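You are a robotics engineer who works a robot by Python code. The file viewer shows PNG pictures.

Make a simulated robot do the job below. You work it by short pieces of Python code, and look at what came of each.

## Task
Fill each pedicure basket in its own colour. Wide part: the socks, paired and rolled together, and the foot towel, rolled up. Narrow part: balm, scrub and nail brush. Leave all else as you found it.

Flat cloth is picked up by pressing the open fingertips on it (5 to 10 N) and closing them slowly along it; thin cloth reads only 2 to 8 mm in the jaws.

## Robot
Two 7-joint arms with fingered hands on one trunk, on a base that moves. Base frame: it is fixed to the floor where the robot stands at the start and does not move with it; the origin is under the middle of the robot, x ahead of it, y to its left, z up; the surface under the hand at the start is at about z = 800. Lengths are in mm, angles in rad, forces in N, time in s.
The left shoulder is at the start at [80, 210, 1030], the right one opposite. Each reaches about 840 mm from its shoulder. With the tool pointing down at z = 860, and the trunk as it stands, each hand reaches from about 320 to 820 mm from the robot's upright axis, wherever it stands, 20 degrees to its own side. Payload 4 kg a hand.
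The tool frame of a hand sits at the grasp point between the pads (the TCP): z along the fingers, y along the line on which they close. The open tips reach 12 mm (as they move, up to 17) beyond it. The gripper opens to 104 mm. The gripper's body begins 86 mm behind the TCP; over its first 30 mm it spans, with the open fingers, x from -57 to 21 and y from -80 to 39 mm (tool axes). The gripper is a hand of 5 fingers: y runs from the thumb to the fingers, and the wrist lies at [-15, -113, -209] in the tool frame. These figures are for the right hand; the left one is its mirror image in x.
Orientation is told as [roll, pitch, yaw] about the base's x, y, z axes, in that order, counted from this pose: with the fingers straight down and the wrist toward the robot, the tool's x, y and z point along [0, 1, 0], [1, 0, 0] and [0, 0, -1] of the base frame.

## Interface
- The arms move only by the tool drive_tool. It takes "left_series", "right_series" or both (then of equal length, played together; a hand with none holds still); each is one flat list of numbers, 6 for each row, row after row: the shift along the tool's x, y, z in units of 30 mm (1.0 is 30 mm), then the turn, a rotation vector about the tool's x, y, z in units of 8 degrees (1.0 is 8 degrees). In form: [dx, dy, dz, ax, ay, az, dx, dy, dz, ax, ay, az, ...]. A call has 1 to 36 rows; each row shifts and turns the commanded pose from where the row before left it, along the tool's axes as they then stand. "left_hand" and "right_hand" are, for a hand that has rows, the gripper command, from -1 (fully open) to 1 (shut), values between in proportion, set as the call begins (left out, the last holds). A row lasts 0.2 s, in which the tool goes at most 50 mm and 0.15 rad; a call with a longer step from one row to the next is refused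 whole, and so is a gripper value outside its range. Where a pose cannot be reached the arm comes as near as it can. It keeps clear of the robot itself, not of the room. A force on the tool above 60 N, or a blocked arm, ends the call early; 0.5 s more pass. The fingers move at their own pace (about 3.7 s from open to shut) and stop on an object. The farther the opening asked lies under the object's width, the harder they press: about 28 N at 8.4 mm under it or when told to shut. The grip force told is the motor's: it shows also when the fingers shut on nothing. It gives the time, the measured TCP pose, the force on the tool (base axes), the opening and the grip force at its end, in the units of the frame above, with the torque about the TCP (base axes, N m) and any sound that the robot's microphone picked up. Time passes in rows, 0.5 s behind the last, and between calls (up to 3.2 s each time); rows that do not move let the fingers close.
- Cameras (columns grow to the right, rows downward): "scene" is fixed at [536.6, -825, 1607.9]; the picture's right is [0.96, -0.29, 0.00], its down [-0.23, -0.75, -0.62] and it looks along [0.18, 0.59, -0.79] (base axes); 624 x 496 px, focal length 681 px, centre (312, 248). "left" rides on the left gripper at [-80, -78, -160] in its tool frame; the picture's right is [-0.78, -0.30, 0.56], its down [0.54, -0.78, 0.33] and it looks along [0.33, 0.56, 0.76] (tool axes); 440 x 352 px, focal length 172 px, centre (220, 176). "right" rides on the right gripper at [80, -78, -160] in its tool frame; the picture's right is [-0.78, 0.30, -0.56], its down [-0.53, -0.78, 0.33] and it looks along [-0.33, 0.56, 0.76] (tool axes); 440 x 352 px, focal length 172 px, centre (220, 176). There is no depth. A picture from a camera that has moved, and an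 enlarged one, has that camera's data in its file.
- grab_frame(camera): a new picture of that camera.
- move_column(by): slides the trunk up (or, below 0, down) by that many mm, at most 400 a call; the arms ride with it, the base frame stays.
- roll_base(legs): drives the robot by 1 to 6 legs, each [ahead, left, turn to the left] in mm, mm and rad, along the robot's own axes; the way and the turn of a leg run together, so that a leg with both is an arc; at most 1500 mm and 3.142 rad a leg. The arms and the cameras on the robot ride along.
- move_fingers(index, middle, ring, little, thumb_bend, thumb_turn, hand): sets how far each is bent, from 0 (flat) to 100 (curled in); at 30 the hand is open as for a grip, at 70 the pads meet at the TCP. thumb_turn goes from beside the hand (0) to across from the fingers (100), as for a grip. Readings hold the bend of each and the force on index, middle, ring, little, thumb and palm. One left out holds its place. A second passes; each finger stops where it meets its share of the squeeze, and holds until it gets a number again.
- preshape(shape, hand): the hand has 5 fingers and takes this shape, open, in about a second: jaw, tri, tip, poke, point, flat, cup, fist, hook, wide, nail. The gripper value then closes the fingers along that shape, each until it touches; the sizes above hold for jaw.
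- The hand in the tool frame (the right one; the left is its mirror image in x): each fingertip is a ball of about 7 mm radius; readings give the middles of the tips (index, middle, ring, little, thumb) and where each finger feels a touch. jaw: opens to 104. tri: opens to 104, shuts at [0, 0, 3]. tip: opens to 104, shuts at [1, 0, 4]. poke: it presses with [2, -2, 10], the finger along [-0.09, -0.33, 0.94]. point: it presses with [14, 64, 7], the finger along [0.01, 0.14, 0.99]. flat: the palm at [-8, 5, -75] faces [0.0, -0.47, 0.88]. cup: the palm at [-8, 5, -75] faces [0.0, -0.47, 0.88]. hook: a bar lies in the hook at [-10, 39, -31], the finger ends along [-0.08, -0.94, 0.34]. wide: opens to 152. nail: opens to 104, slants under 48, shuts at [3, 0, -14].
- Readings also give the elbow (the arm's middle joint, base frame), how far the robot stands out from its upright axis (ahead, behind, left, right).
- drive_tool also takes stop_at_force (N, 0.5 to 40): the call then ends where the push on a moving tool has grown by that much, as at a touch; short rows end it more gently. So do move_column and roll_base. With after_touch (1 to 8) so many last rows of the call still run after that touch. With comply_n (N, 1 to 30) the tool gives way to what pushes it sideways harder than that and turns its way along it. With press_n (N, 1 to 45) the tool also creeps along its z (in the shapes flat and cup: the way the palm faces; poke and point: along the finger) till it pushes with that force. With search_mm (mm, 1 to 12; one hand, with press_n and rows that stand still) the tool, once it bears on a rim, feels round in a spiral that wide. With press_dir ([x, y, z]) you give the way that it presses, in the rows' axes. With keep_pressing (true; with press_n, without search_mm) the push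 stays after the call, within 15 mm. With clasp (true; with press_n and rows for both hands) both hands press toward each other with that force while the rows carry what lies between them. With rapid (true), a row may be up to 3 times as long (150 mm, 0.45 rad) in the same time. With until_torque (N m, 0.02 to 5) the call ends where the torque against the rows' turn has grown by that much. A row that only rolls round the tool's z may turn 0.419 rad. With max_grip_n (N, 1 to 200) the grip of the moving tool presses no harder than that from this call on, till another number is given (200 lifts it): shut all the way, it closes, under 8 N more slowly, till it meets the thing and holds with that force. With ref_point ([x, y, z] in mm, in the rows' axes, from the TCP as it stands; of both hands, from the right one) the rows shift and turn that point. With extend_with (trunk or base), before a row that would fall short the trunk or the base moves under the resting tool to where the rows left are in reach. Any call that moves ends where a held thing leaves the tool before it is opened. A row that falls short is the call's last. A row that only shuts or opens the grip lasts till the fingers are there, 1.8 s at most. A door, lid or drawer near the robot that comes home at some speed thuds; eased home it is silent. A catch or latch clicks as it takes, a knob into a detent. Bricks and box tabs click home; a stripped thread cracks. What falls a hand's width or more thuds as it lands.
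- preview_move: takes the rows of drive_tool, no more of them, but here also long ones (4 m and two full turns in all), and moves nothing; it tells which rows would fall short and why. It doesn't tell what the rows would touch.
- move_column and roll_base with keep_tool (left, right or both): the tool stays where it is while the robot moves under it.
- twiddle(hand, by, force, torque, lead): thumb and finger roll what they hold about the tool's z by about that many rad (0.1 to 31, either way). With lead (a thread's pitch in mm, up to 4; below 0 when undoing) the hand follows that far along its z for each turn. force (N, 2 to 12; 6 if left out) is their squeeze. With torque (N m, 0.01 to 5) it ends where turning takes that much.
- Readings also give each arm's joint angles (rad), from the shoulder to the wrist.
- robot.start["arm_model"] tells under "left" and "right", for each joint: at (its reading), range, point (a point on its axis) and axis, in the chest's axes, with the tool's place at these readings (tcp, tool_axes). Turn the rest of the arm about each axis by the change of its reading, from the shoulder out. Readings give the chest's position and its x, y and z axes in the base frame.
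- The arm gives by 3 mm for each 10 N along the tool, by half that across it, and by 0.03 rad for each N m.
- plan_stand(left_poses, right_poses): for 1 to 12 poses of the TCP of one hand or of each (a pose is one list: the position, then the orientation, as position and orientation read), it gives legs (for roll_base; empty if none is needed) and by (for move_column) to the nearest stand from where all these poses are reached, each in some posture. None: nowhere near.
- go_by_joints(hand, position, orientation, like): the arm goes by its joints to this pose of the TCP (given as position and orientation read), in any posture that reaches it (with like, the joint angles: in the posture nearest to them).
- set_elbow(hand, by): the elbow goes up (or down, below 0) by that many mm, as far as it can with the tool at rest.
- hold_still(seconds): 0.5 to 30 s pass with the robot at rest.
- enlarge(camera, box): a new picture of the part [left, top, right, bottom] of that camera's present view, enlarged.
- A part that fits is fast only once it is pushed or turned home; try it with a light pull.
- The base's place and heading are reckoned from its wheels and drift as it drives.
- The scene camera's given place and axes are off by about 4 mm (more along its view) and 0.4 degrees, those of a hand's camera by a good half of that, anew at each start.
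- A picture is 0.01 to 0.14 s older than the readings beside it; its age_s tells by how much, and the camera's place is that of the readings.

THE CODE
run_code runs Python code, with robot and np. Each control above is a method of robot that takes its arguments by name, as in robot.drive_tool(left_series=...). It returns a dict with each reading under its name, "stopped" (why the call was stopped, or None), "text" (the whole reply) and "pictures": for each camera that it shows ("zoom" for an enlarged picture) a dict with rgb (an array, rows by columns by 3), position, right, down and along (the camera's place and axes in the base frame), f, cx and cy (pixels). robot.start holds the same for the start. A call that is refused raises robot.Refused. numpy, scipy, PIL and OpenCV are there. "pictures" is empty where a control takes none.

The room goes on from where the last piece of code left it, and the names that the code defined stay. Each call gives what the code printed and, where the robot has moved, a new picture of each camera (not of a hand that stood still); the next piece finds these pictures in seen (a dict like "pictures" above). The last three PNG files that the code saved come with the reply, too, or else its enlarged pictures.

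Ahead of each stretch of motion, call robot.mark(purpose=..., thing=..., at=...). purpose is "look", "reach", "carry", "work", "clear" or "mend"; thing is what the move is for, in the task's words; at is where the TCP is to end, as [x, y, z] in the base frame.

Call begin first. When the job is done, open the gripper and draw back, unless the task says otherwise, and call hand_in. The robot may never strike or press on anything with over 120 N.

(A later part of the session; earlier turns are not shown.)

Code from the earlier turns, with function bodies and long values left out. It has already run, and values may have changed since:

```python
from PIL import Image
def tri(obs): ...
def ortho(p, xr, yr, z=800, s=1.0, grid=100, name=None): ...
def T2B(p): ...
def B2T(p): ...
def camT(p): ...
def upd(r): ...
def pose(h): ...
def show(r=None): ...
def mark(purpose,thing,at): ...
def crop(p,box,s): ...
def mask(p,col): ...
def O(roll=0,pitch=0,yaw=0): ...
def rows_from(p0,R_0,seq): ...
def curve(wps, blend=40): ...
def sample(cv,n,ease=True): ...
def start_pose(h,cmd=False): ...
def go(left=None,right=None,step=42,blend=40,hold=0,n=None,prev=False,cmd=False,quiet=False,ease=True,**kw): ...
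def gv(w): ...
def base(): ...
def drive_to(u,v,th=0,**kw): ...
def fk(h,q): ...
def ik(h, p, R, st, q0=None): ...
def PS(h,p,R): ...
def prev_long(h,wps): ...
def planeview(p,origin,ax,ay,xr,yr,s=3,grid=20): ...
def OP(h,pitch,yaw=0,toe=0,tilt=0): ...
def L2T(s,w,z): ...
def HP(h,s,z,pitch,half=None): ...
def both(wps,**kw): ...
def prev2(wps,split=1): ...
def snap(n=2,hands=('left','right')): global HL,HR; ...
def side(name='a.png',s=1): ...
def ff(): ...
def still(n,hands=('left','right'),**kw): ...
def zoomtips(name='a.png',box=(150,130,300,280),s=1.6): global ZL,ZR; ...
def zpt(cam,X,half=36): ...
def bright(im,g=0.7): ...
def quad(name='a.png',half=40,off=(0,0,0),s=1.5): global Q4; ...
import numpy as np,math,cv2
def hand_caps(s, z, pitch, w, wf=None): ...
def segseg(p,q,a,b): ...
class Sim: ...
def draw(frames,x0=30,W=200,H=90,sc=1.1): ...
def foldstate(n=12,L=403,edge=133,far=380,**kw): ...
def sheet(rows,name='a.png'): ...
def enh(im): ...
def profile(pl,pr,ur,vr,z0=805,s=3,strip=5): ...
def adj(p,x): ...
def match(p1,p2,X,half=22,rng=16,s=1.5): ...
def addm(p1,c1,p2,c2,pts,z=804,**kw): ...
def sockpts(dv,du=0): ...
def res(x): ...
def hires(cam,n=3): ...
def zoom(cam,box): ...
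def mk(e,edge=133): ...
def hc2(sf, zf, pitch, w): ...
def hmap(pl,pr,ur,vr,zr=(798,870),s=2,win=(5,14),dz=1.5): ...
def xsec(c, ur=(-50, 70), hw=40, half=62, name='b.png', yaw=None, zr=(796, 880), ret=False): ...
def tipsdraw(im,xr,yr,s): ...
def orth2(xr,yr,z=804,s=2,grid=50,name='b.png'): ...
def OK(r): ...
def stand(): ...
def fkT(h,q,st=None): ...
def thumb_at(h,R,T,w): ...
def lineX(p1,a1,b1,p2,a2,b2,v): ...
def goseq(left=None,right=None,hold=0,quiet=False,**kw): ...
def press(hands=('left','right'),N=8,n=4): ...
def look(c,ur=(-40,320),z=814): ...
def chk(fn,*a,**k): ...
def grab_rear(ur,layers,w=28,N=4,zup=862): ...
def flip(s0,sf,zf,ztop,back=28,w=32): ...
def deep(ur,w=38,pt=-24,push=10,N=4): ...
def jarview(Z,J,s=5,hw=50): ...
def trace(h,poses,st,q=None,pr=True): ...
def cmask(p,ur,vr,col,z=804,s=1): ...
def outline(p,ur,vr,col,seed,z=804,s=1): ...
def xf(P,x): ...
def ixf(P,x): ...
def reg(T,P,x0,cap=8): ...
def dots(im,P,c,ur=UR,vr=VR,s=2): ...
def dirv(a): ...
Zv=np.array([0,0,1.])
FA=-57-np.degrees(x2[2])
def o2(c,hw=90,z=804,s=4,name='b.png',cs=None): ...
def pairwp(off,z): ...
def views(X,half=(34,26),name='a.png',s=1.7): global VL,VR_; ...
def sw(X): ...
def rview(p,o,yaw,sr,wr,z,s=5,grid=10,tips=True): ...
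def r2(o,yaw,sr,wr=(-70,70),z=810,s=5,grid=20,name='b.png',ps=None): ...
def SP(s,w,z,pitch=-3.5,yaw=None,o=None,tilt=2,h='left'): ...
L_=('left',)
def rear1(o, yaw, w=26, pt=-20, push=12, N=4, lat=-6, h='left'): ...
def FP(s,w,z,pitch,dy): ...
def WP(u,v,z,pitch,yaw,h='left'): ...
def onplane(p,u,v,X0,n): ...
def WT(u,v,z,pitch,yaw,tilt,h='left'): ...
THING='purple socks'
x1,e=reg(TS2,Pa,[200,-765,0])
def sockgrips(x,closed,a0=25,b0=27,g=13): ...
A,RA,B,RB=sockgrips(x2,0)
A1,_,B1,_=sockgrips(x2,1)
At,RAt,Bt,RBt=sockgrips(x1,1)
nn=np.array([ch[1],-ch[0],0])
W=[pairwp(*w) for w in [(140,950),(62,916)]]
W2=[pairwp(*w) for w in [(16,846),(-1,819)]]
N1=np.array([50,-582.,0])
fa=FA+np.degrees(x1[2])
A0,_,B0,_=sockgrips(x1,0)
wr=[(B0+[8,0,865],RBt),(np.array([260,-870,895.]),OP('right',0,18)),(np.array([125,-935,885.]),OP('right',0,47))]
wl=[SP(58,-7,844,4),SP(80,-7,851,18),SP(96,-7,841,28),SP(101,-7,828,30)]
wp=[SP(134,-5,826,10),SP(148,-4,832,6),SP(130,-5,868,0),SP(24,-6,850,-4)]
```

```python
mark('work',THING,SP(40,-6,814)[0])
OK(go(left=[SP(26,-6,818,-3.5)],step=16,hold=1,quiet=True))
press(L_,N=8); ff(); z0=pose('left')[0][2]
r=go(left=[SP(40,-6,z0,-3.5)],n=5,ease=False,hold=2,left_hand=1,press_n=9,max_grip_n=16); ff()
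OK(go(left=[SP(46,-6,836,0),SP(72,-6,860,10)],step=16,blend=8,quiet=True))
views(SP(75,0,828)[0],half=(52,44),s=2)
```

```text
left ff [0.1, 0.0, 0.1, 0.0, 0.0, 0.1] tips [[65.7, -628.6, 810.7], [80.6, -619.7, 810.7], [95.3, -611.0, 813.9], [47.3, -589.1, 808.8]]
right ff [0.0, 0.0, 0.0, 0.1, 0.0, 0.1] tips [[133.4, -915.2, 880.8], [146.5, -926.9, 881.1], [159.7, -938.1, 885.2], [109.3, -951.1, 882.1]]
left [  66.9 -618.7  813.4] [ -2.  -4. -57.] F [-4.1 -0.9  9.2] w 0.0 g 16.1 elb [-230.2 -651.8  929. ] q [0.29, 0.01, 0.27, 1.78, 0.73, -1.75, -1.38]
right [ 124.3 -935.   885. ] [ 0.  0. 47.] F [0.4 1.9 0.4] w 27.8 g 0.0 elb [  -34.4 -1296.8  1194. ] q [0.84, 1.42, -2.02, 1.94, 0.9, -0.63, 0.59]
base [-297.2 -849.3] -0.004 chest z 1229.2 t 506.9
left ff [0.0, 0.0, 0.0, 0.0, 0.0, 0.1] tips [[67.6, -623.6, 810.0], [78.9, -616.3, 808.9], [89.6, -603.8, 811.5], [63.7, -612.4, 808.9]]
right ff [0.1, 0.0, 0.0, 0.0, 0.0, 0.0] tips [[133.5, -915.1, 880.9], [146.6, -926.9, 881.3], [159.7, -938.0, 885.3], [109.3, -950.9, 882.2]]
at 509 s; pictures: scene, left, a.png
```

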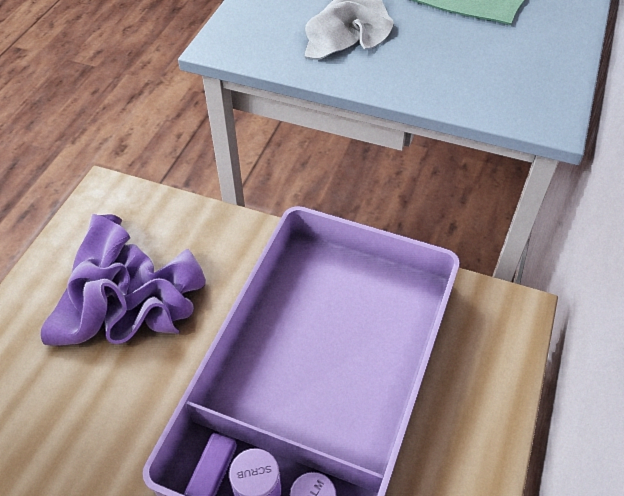

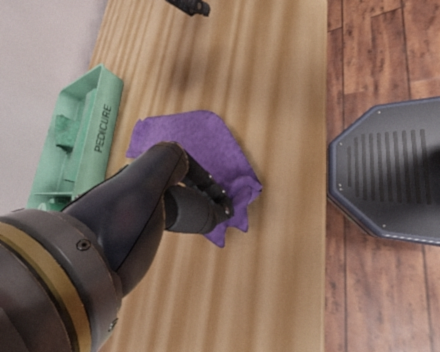

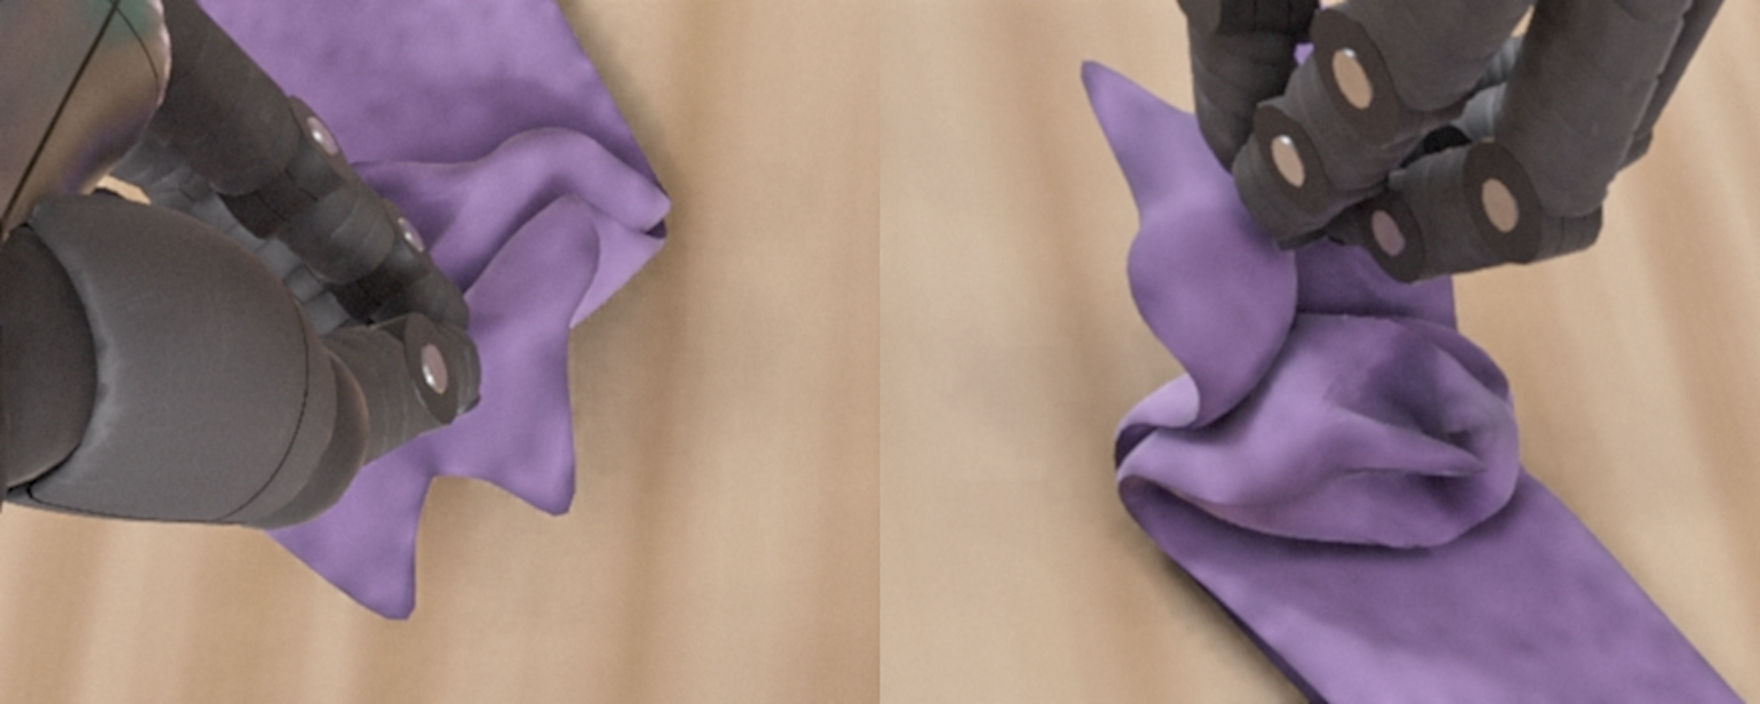

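```python
wp=[SP(100,-6,858,19),SP(128,-6,846,26),SP(143,-6,829,27)]
chk(go,left=wp,step=16,blend=12)
mark('work',THING,wp[-1][0])
OK(go(left=wp,step=16,blend=12,hold=1))
views(SP(115,0,815)[0],half=(52,40),s=2); snap(3); r2(N1,fa,(40,200),z=812,s=4.5)
```

```text
left [ 123.  -705.5  829.3] [ -2.  27. -57.] F [-2.3  0.6  0.8] w 0.0 g 16.0 elb [-133.  -646.6  940. ] q [-0.07, 0.34, -0.07, 1.6, 0.18, -1.84, -0.78]
right [ 124.7 -935.2  885. ] [ 0.  0. 47.] F [0.6 1.4 0.4] w 27.8 g 0.1 elb [  -35.2 -1297.4  1194. ] q [0.85, 1.42, -2.02, 1.94, 0.89, -0.63, 0.59]
base [-297.2 -849.3] -0.004 chest z 1229.2 t 511.1
at 512 s; pictures: scene, left, a.png, b.png
```

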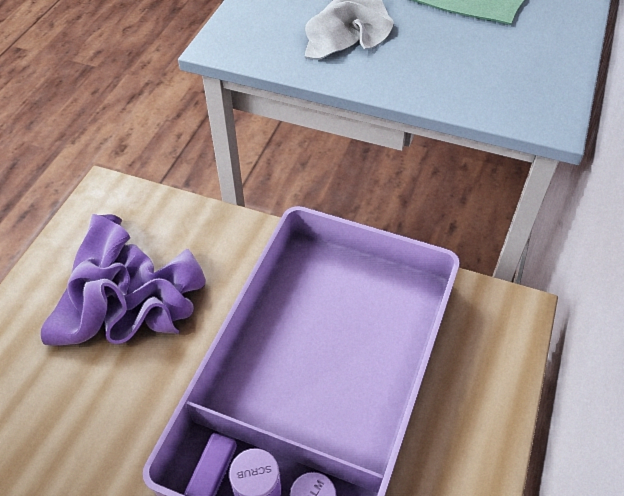

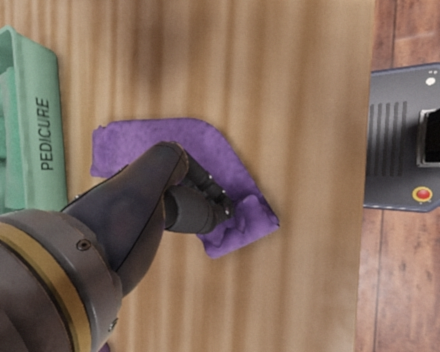

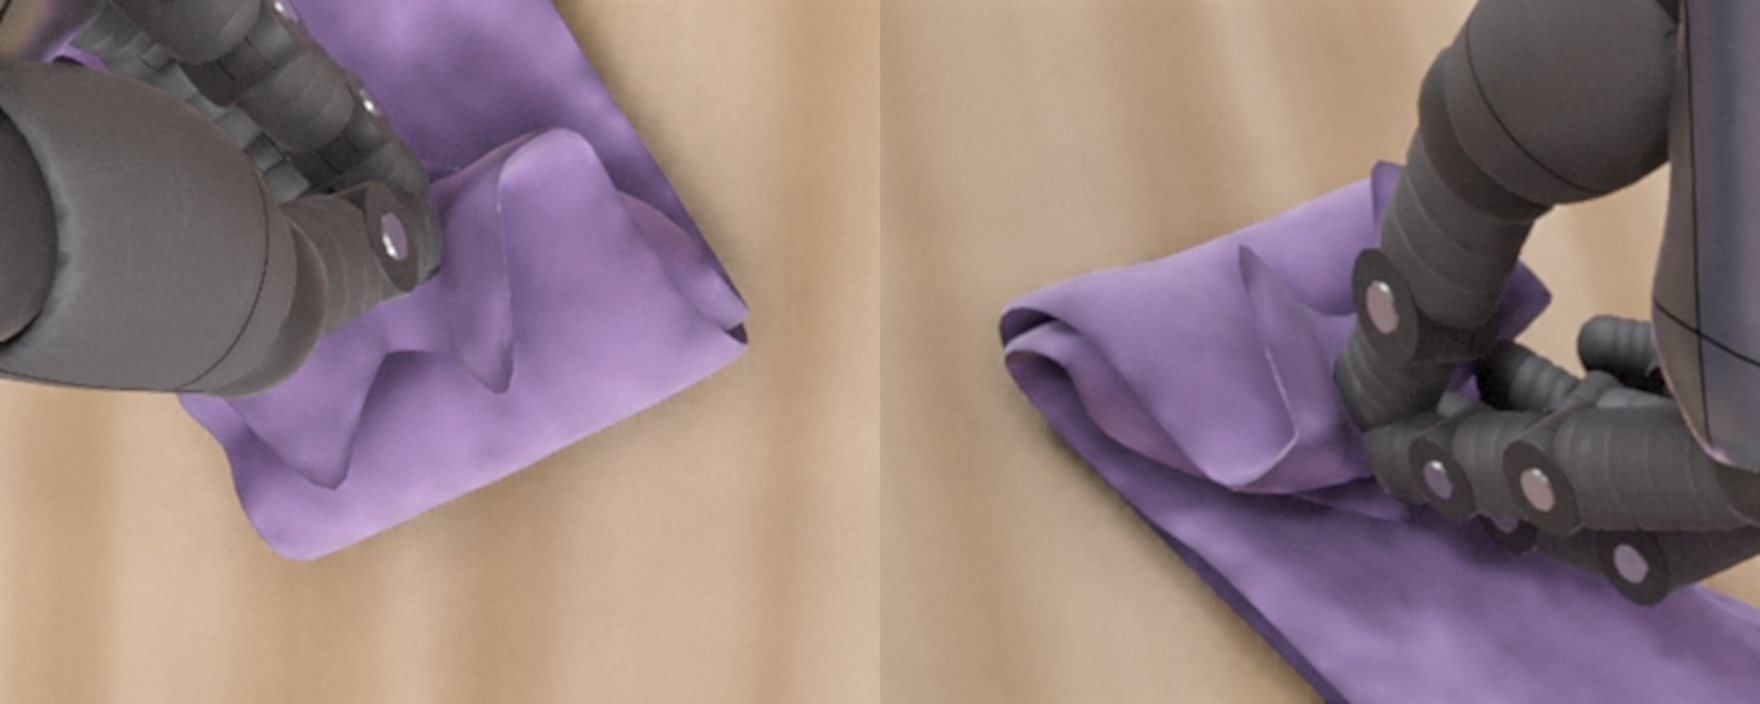

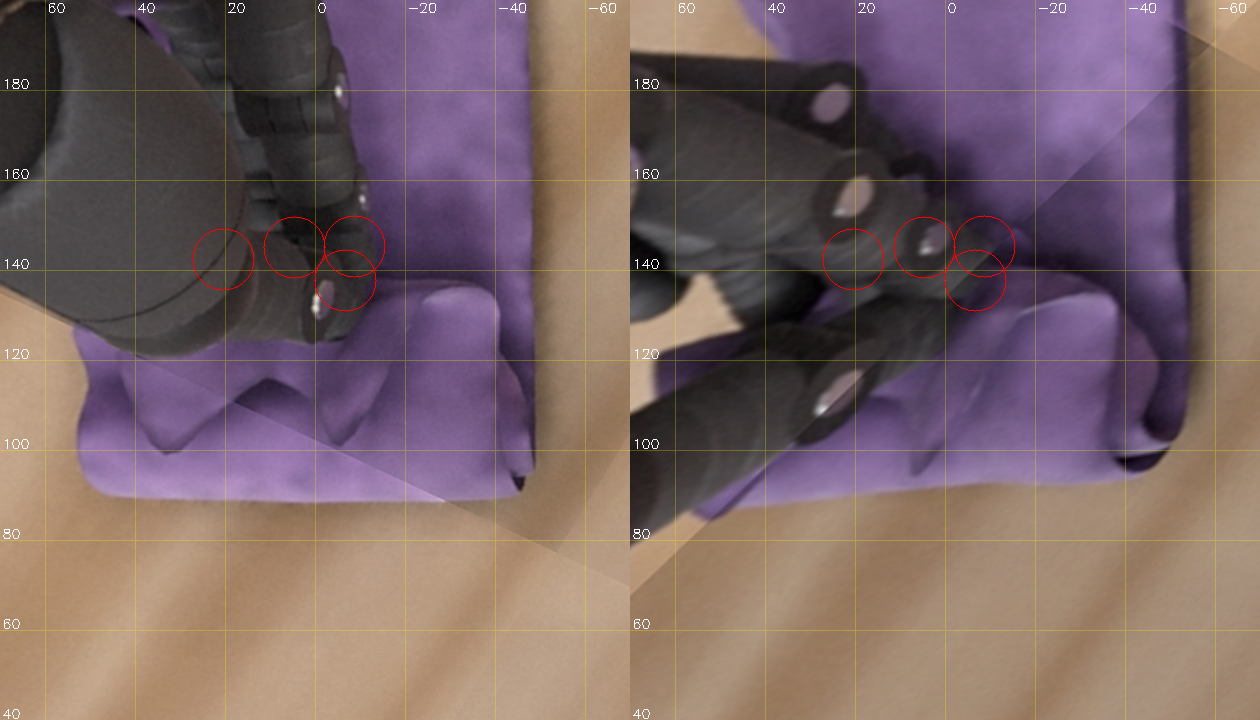

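```python
OK(go(left=[SP(143,-4,829,24)],n=1,hold=2,left_hand=gv(15),quiet=True))
wp=[SP(166,-1,827,10),SP(186,0,829,6),SP(170,-3,868,0),SP(106,-6,868,-16)]
chk(go,left=wp,step=22,blend=12)
OK(go(left=wp,step=22,blend=12,hold=1,left_hand=gv(34)))
views(SP(125,0,812)[0],half=(55,42),s=2); snap(3); r2(N1,fa,(40,210),z=810,s=4.5)
```

```text
left [ 102.9 -673.3  867.5] [ -2. -16. -57.] F [-0.2  0.1 -1. ] w 35.0 g 0.1 elb [-223.2 -647.8  929. ] q [0.21, 0.04, 0.26, 1.84, 0.92, -1.69, -1.25]
right [ 124.8 -935.   884.9] [ 0.  0. 47.] F [0.6 1.5 0.1] w 27.8 g 0.0 elb [  -34.4 -1296.8  1194. ] q [0.85, 1.42, -2.02, 1.94, 0.89, -0.63, 0.59]
base [-297.2 -849.3] -0.004 chest z 1229.2 t 516.5
at 517 s; pictures: scene, left, a.png, b.png
```

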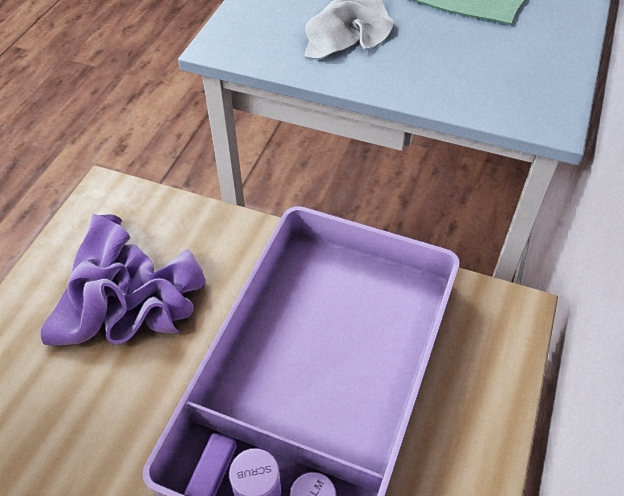

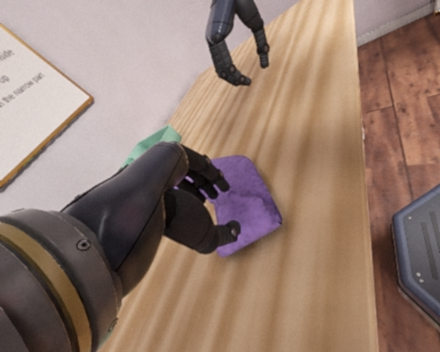

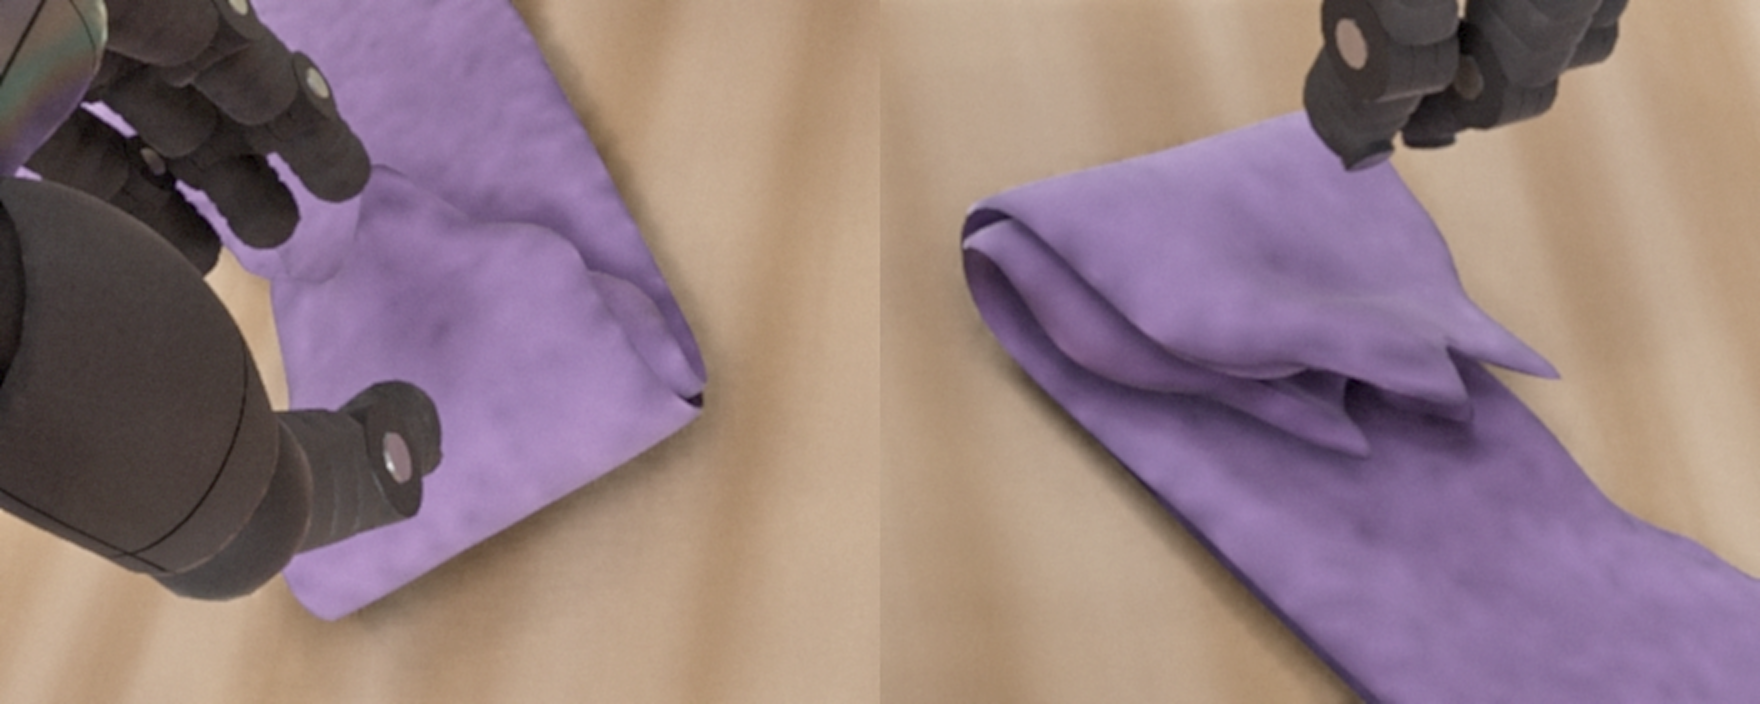

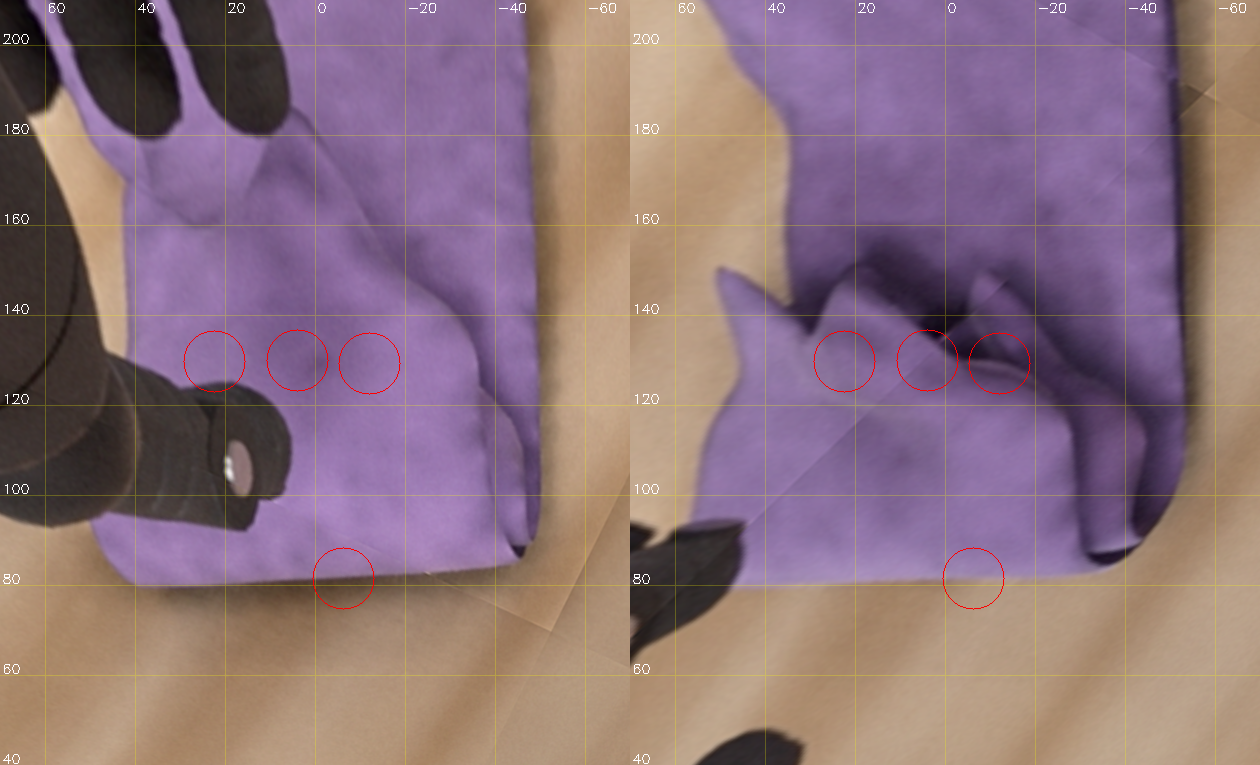

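```python
o_=SP(82,-1,0)[0]
s0=rear1(o_,fa,w=34,pt=-20,push=14,lat=-5)
wp=[SP(82+s0+4,-6,838,-14),FP(134,-6,862,-2,2)]
OK(go(left=wp,step=16,blend=8,hold=1))
views(SP(135,0,830)[0],half=(60,48),s=2)
```

```text
left ff [0.0, 0.0, 0.1, 0.0, 6.5, 0.0] tips [[103.8, -687.5, 825.4], [117.7, -679.5, 824.0], [132.8, -668.9, 828.0], [84.1, -646.8, 809.6]]
right ff [0.0, 0.0, 0.1, 0.0, 0.0, 0.1] tips [[133.5, -914.9, 880.9], [146.6, -926.7, 881.3], [159.7, -937.8, 885.3], [109.4, -950.8, 882.2]]
left [ 104.6 -676.5  818.5] [ -2. -20. -57.] F [-0.8 -1.1  3.3] w 0.0 g 16.0 elb [-240.2 -651.8  930. ] q [0.22, -0.02, 0.27, 1.68, 1.0, -1.56, -1.43]
right [ 124.4 -935.2  885. ] [ 0.  0. 47.] F [0.7 1.7 0. ] w 27.8 g 0.1 elb [  -34.4 -1296.8  1194. ] q [0.85, 1.42, -2.02, 1.94, 0.89, -0.63, 0.59]
base [-297.2 -849.3] -0.004 chest z 1229.2 t 520.9
left ff [0.1, 0.0, 0.1, 0.1, 0.0, 0.1] tips [[105.3, -684.1, 815.3], [117.4, -676.3, 814.6], [128.7, -661.9, 817.1], [99.0, -668.4, 810.9]]
right ff [0.1, 0.0, 0.0, 0.1, 0.0, 0.0] tips [[133.5, -915.3, 880.9], [146.6, -927.1, 881.2], [159.7, -938.2, 885.3], [109.3, -951.1, 882.2]]
left [ 118.3 -697.2  859.9] [ -2.  -2. -55.] F [-1.3 -0.2 -1.2] w 0.0 g 16.2 elb [-197.4 -642.3  928.9] q [0.08, 0.13, 0.13, 1.85, 0.62, -1.67, -0.99]
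right [ 124.7 -935.1  885. ] [ 0.  0. 47.] F [0.7 1.7 0.1] w 27.8 g 0.0 elb [  -34.4 -1296.8  1194. ] q [0.85, 1.42, -2.02, 1.94, 0.89, -0.63, 0.59]
base [-297.2 -849.3] -0.004 chest z 1229.2 t 523.2
at 523 s; pictures: scene, left, a.png
```

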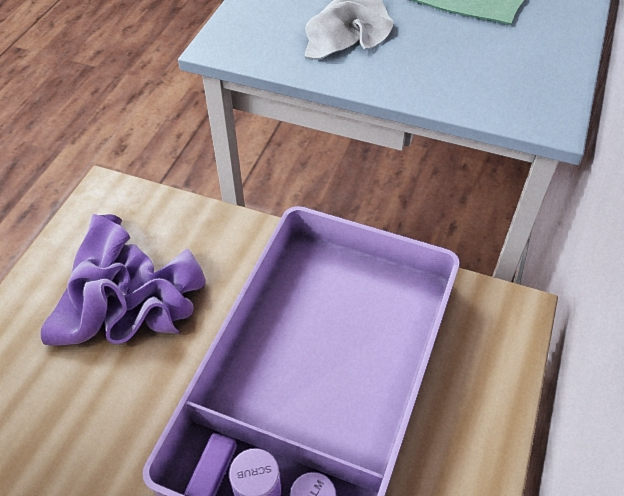

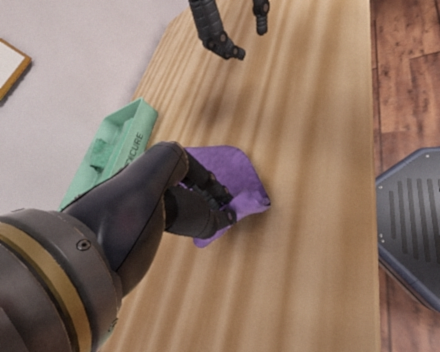

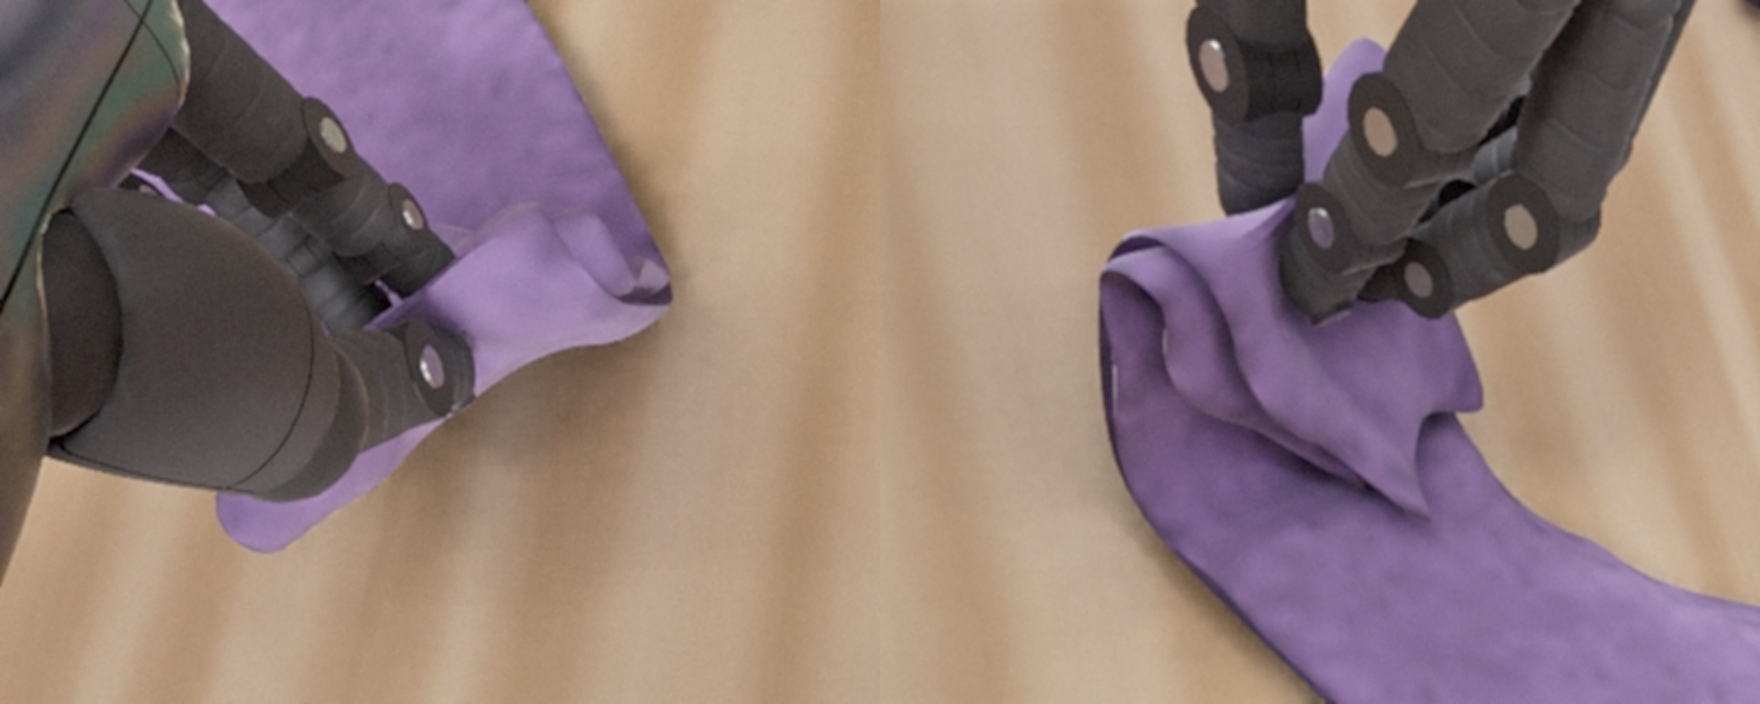

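```python
wp=[FP(146,-6,863,16,4),FP(174,-4,851,29,9),FP(198,0,836,34,14),FP(203,1,829,34,15)]
chk(go,left=wp,step=15,blend=12)
mark('work',THING,wp[-1][0])
OK(go(left=wp,step=15,blend=12,hold=1))
views(SP(180,0,815)[0],half=(50,40),s=2); snap(3); r2(N1,fa,(110,260),z=812,s=4.5)
```

```text
left [ 162.6 -751.   829.1] [ -2.  34. -42.] F [-3.3 -1.1  0.7] w 0.0 g 15.7 elb [ -77.4 -667.6  963. ] q [-0.2, 0.55, -0.09, 1.31, 0.1, -1.82, -0.4]
right [ 124.6 -935.3  885. ] [ 0.  0. 47.] F [0.7 1.7 0.1] w 27.8 g 0.1 elb [  -35.2 -1297.4  1194. ] q [0.85, 1.42, -2.02, 1.94, 0.89, -0.63, 0.59]
base [-297.2 -849.3] -0.004 chest z 1229.2 t 527.3
at 527 s; pictures: scene, left, a.png, b.png
```

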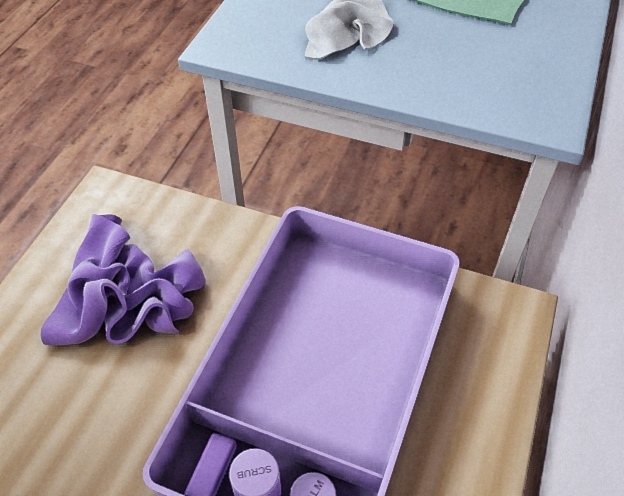

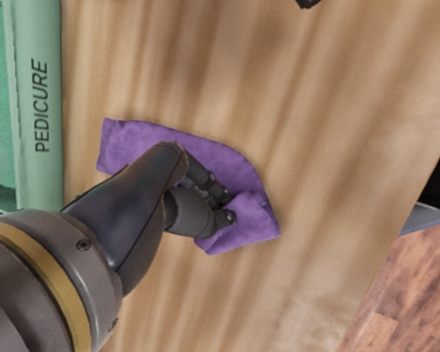

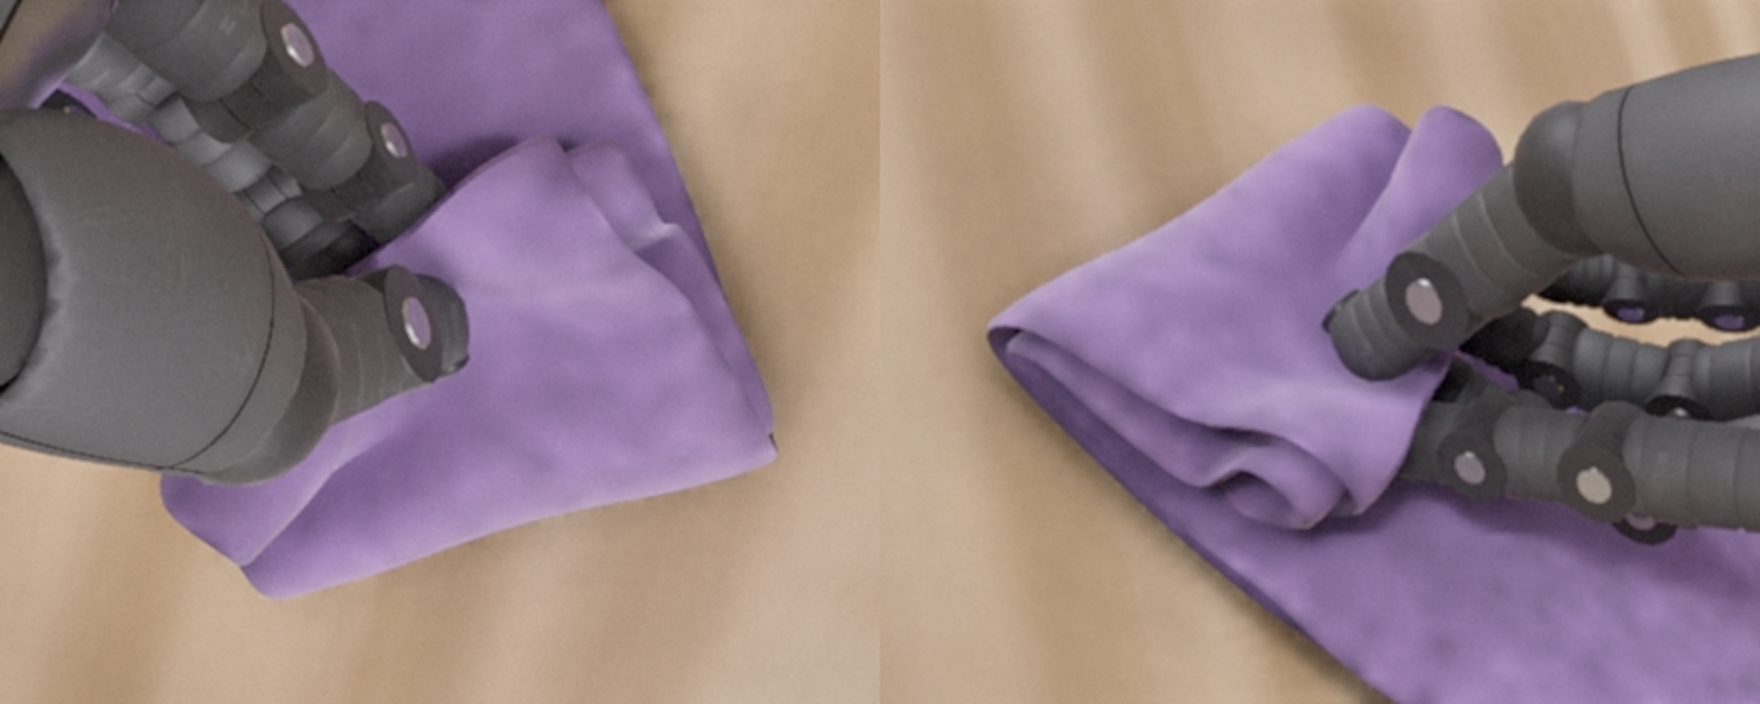

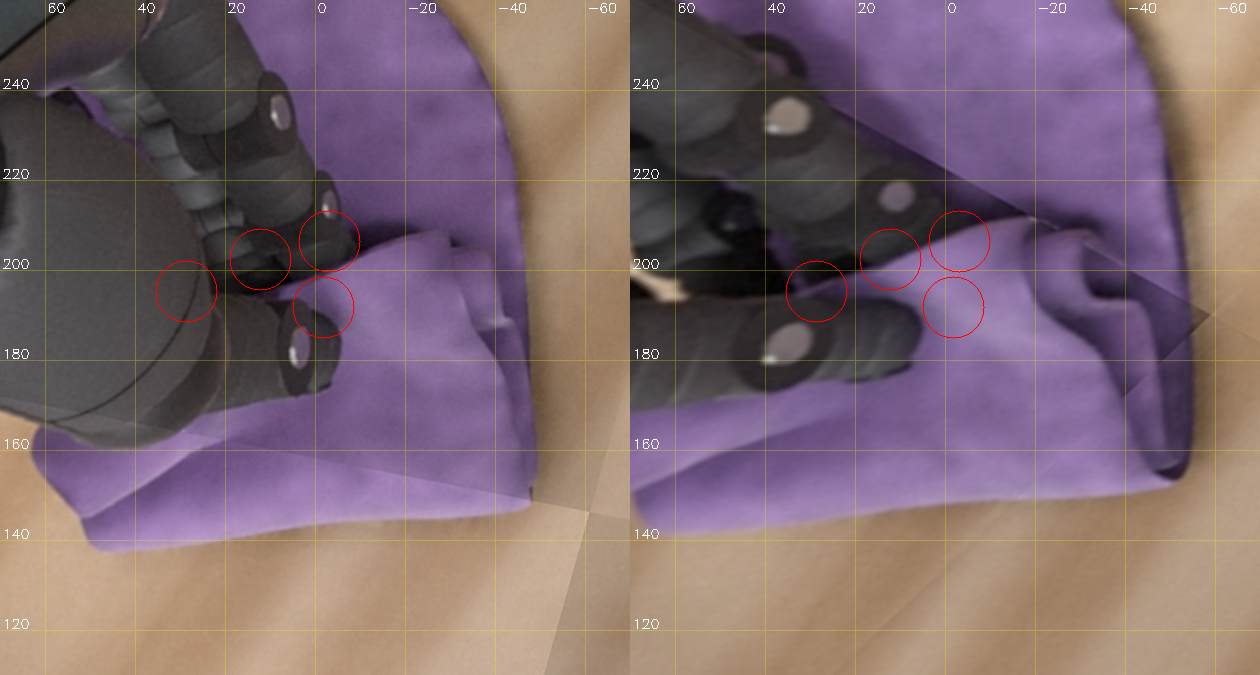

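```python
OK(go(left=[FP(214,4,826.5,22,15)],n=3,ease=False,hold=1,left_hand=gv(24),quiet=True))
wp=[FP(228,7,827,18,15),FP(237,10,850,14,14),FP(218,5,882,0,10),FP(168,-3,878,-18,6)]
chk(go,left=wp,step=20,blend=10)
OK(go(left=wp,step=20,blend=10,hold=1,left_hand=gv(34)))
views(SP(185,0,815)[0],half=(50,40),s=2); snap(3); r2(N1,fa,(110,260),z=812,s=4.5)
```

```text
left [ 139.9 -723.4  878.6] [ -2. -18. -51.] F [-0.9 -1.4 -1. ] w 32.2 g 0.1 elb [-224.4 -646.2  929. ] q [0.07, 0.04, 0.19, 1.86, 0.86, -1.45, -1.04]
right [ 124.8 -935.   884.9] [ 0.  0. 47.] F [0.7 1.6 0.1] w 27.8 g 0.0 elb [  -34.4 -1296.8  1194. ] q [0.85, 1.42, -2.02, 1.94, 0.89, -0.63, 0.59]
base [-297.2 -849.3] -0.004 chest z 1229.2 t 531.6
at 532 s; pictures: scene, left, a.png, b.png
```

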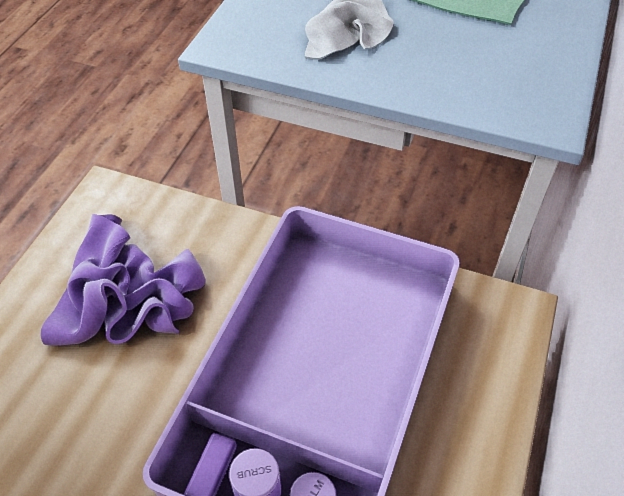

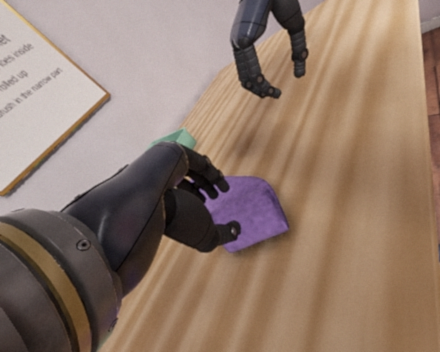

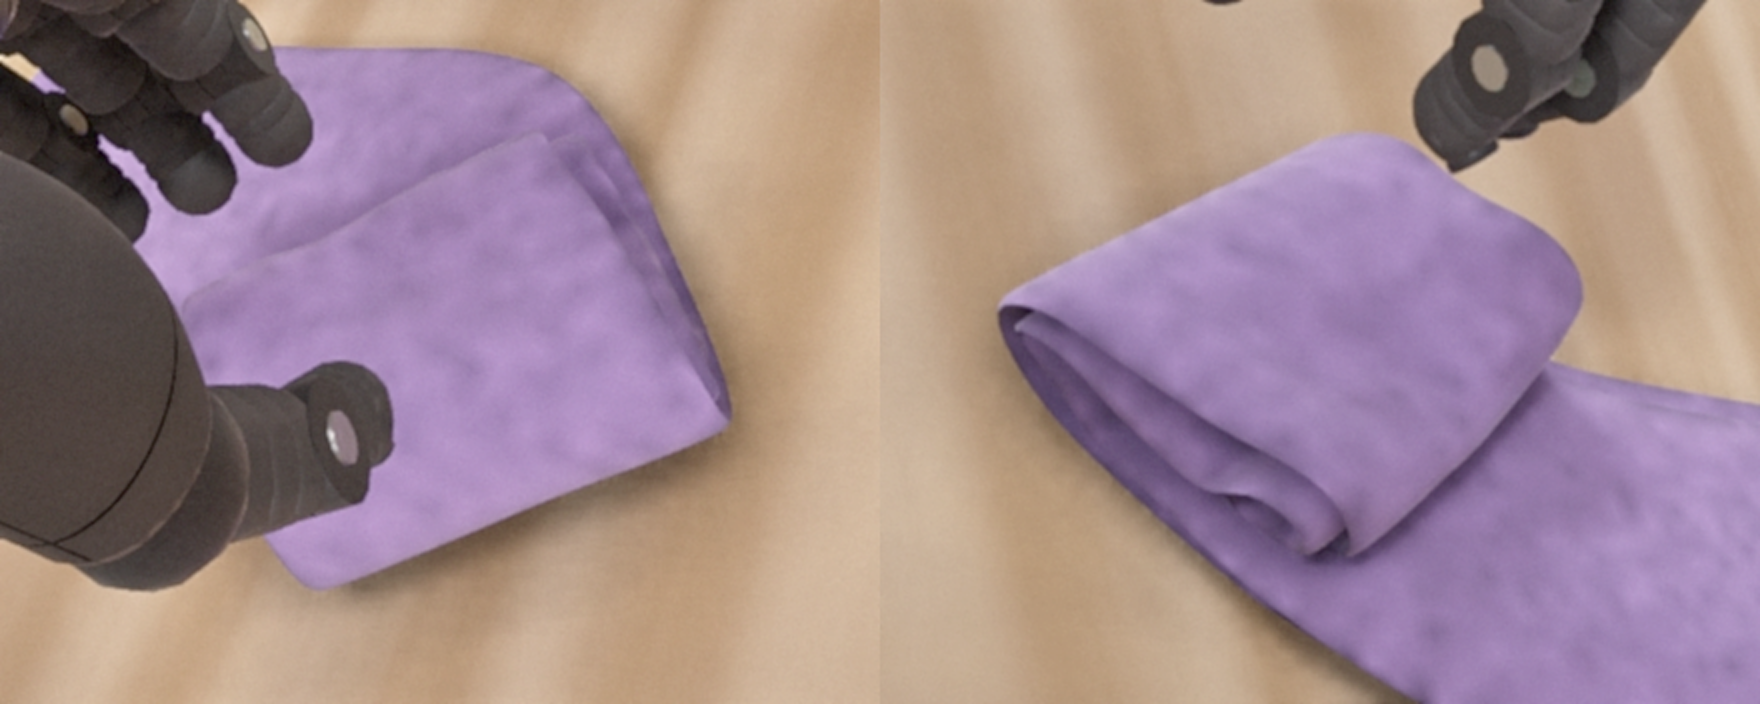

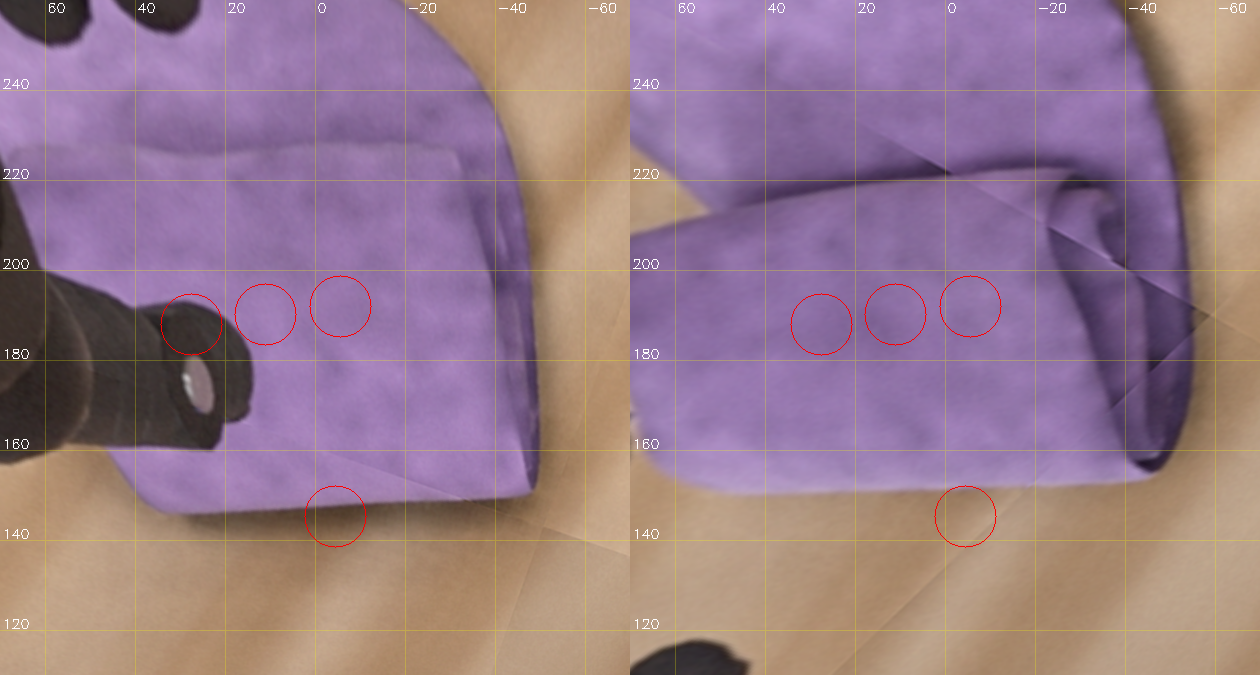

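```python
show()
```

```text
left [ 139.9 -723.4  878.6] [ -2. -18. -51.] F [-0.9 -1.4 -1. ] w 32.2 g 0.1 elb [-224.4 -646.2  929. ] q [0.07, 0.04, 0.19, 1.86, 0.86, -1.45, -1.04]
right [ 124.8 -935.   884.9] [ 0.  0. 47.] F [0.7 1.6 0.1] w 27.8 g 0.0 elb [  -34.4 -1296.8  1194. ] q [0.85, 1.42, -2.02, 1.94, 0.89, -0.63, 0.59]
base [-297.2 -849.3] -0.004 chest z 1229.2 t 531.6
at 532 s; pictures: none, as the robot has not moved
```

```python
snap()
X=SP(185,4,812)[0]
print(X, fa, N1)
views(X,half=(70,60),s=1.7)
o2(X[:2]+np.array([50,0]),hw=170,z=808,s=2.4)
p=zpt('scene',np.array([230,-770,805]),70); Image.fromarray(bright(p['rgb'])).save('c.png')
```

```text
[ 154.8 -734.5  812. ] -56.73138645751766 [  50. -582.    0.]
at 532 s; pictures: a.png, b.png, c.png
```

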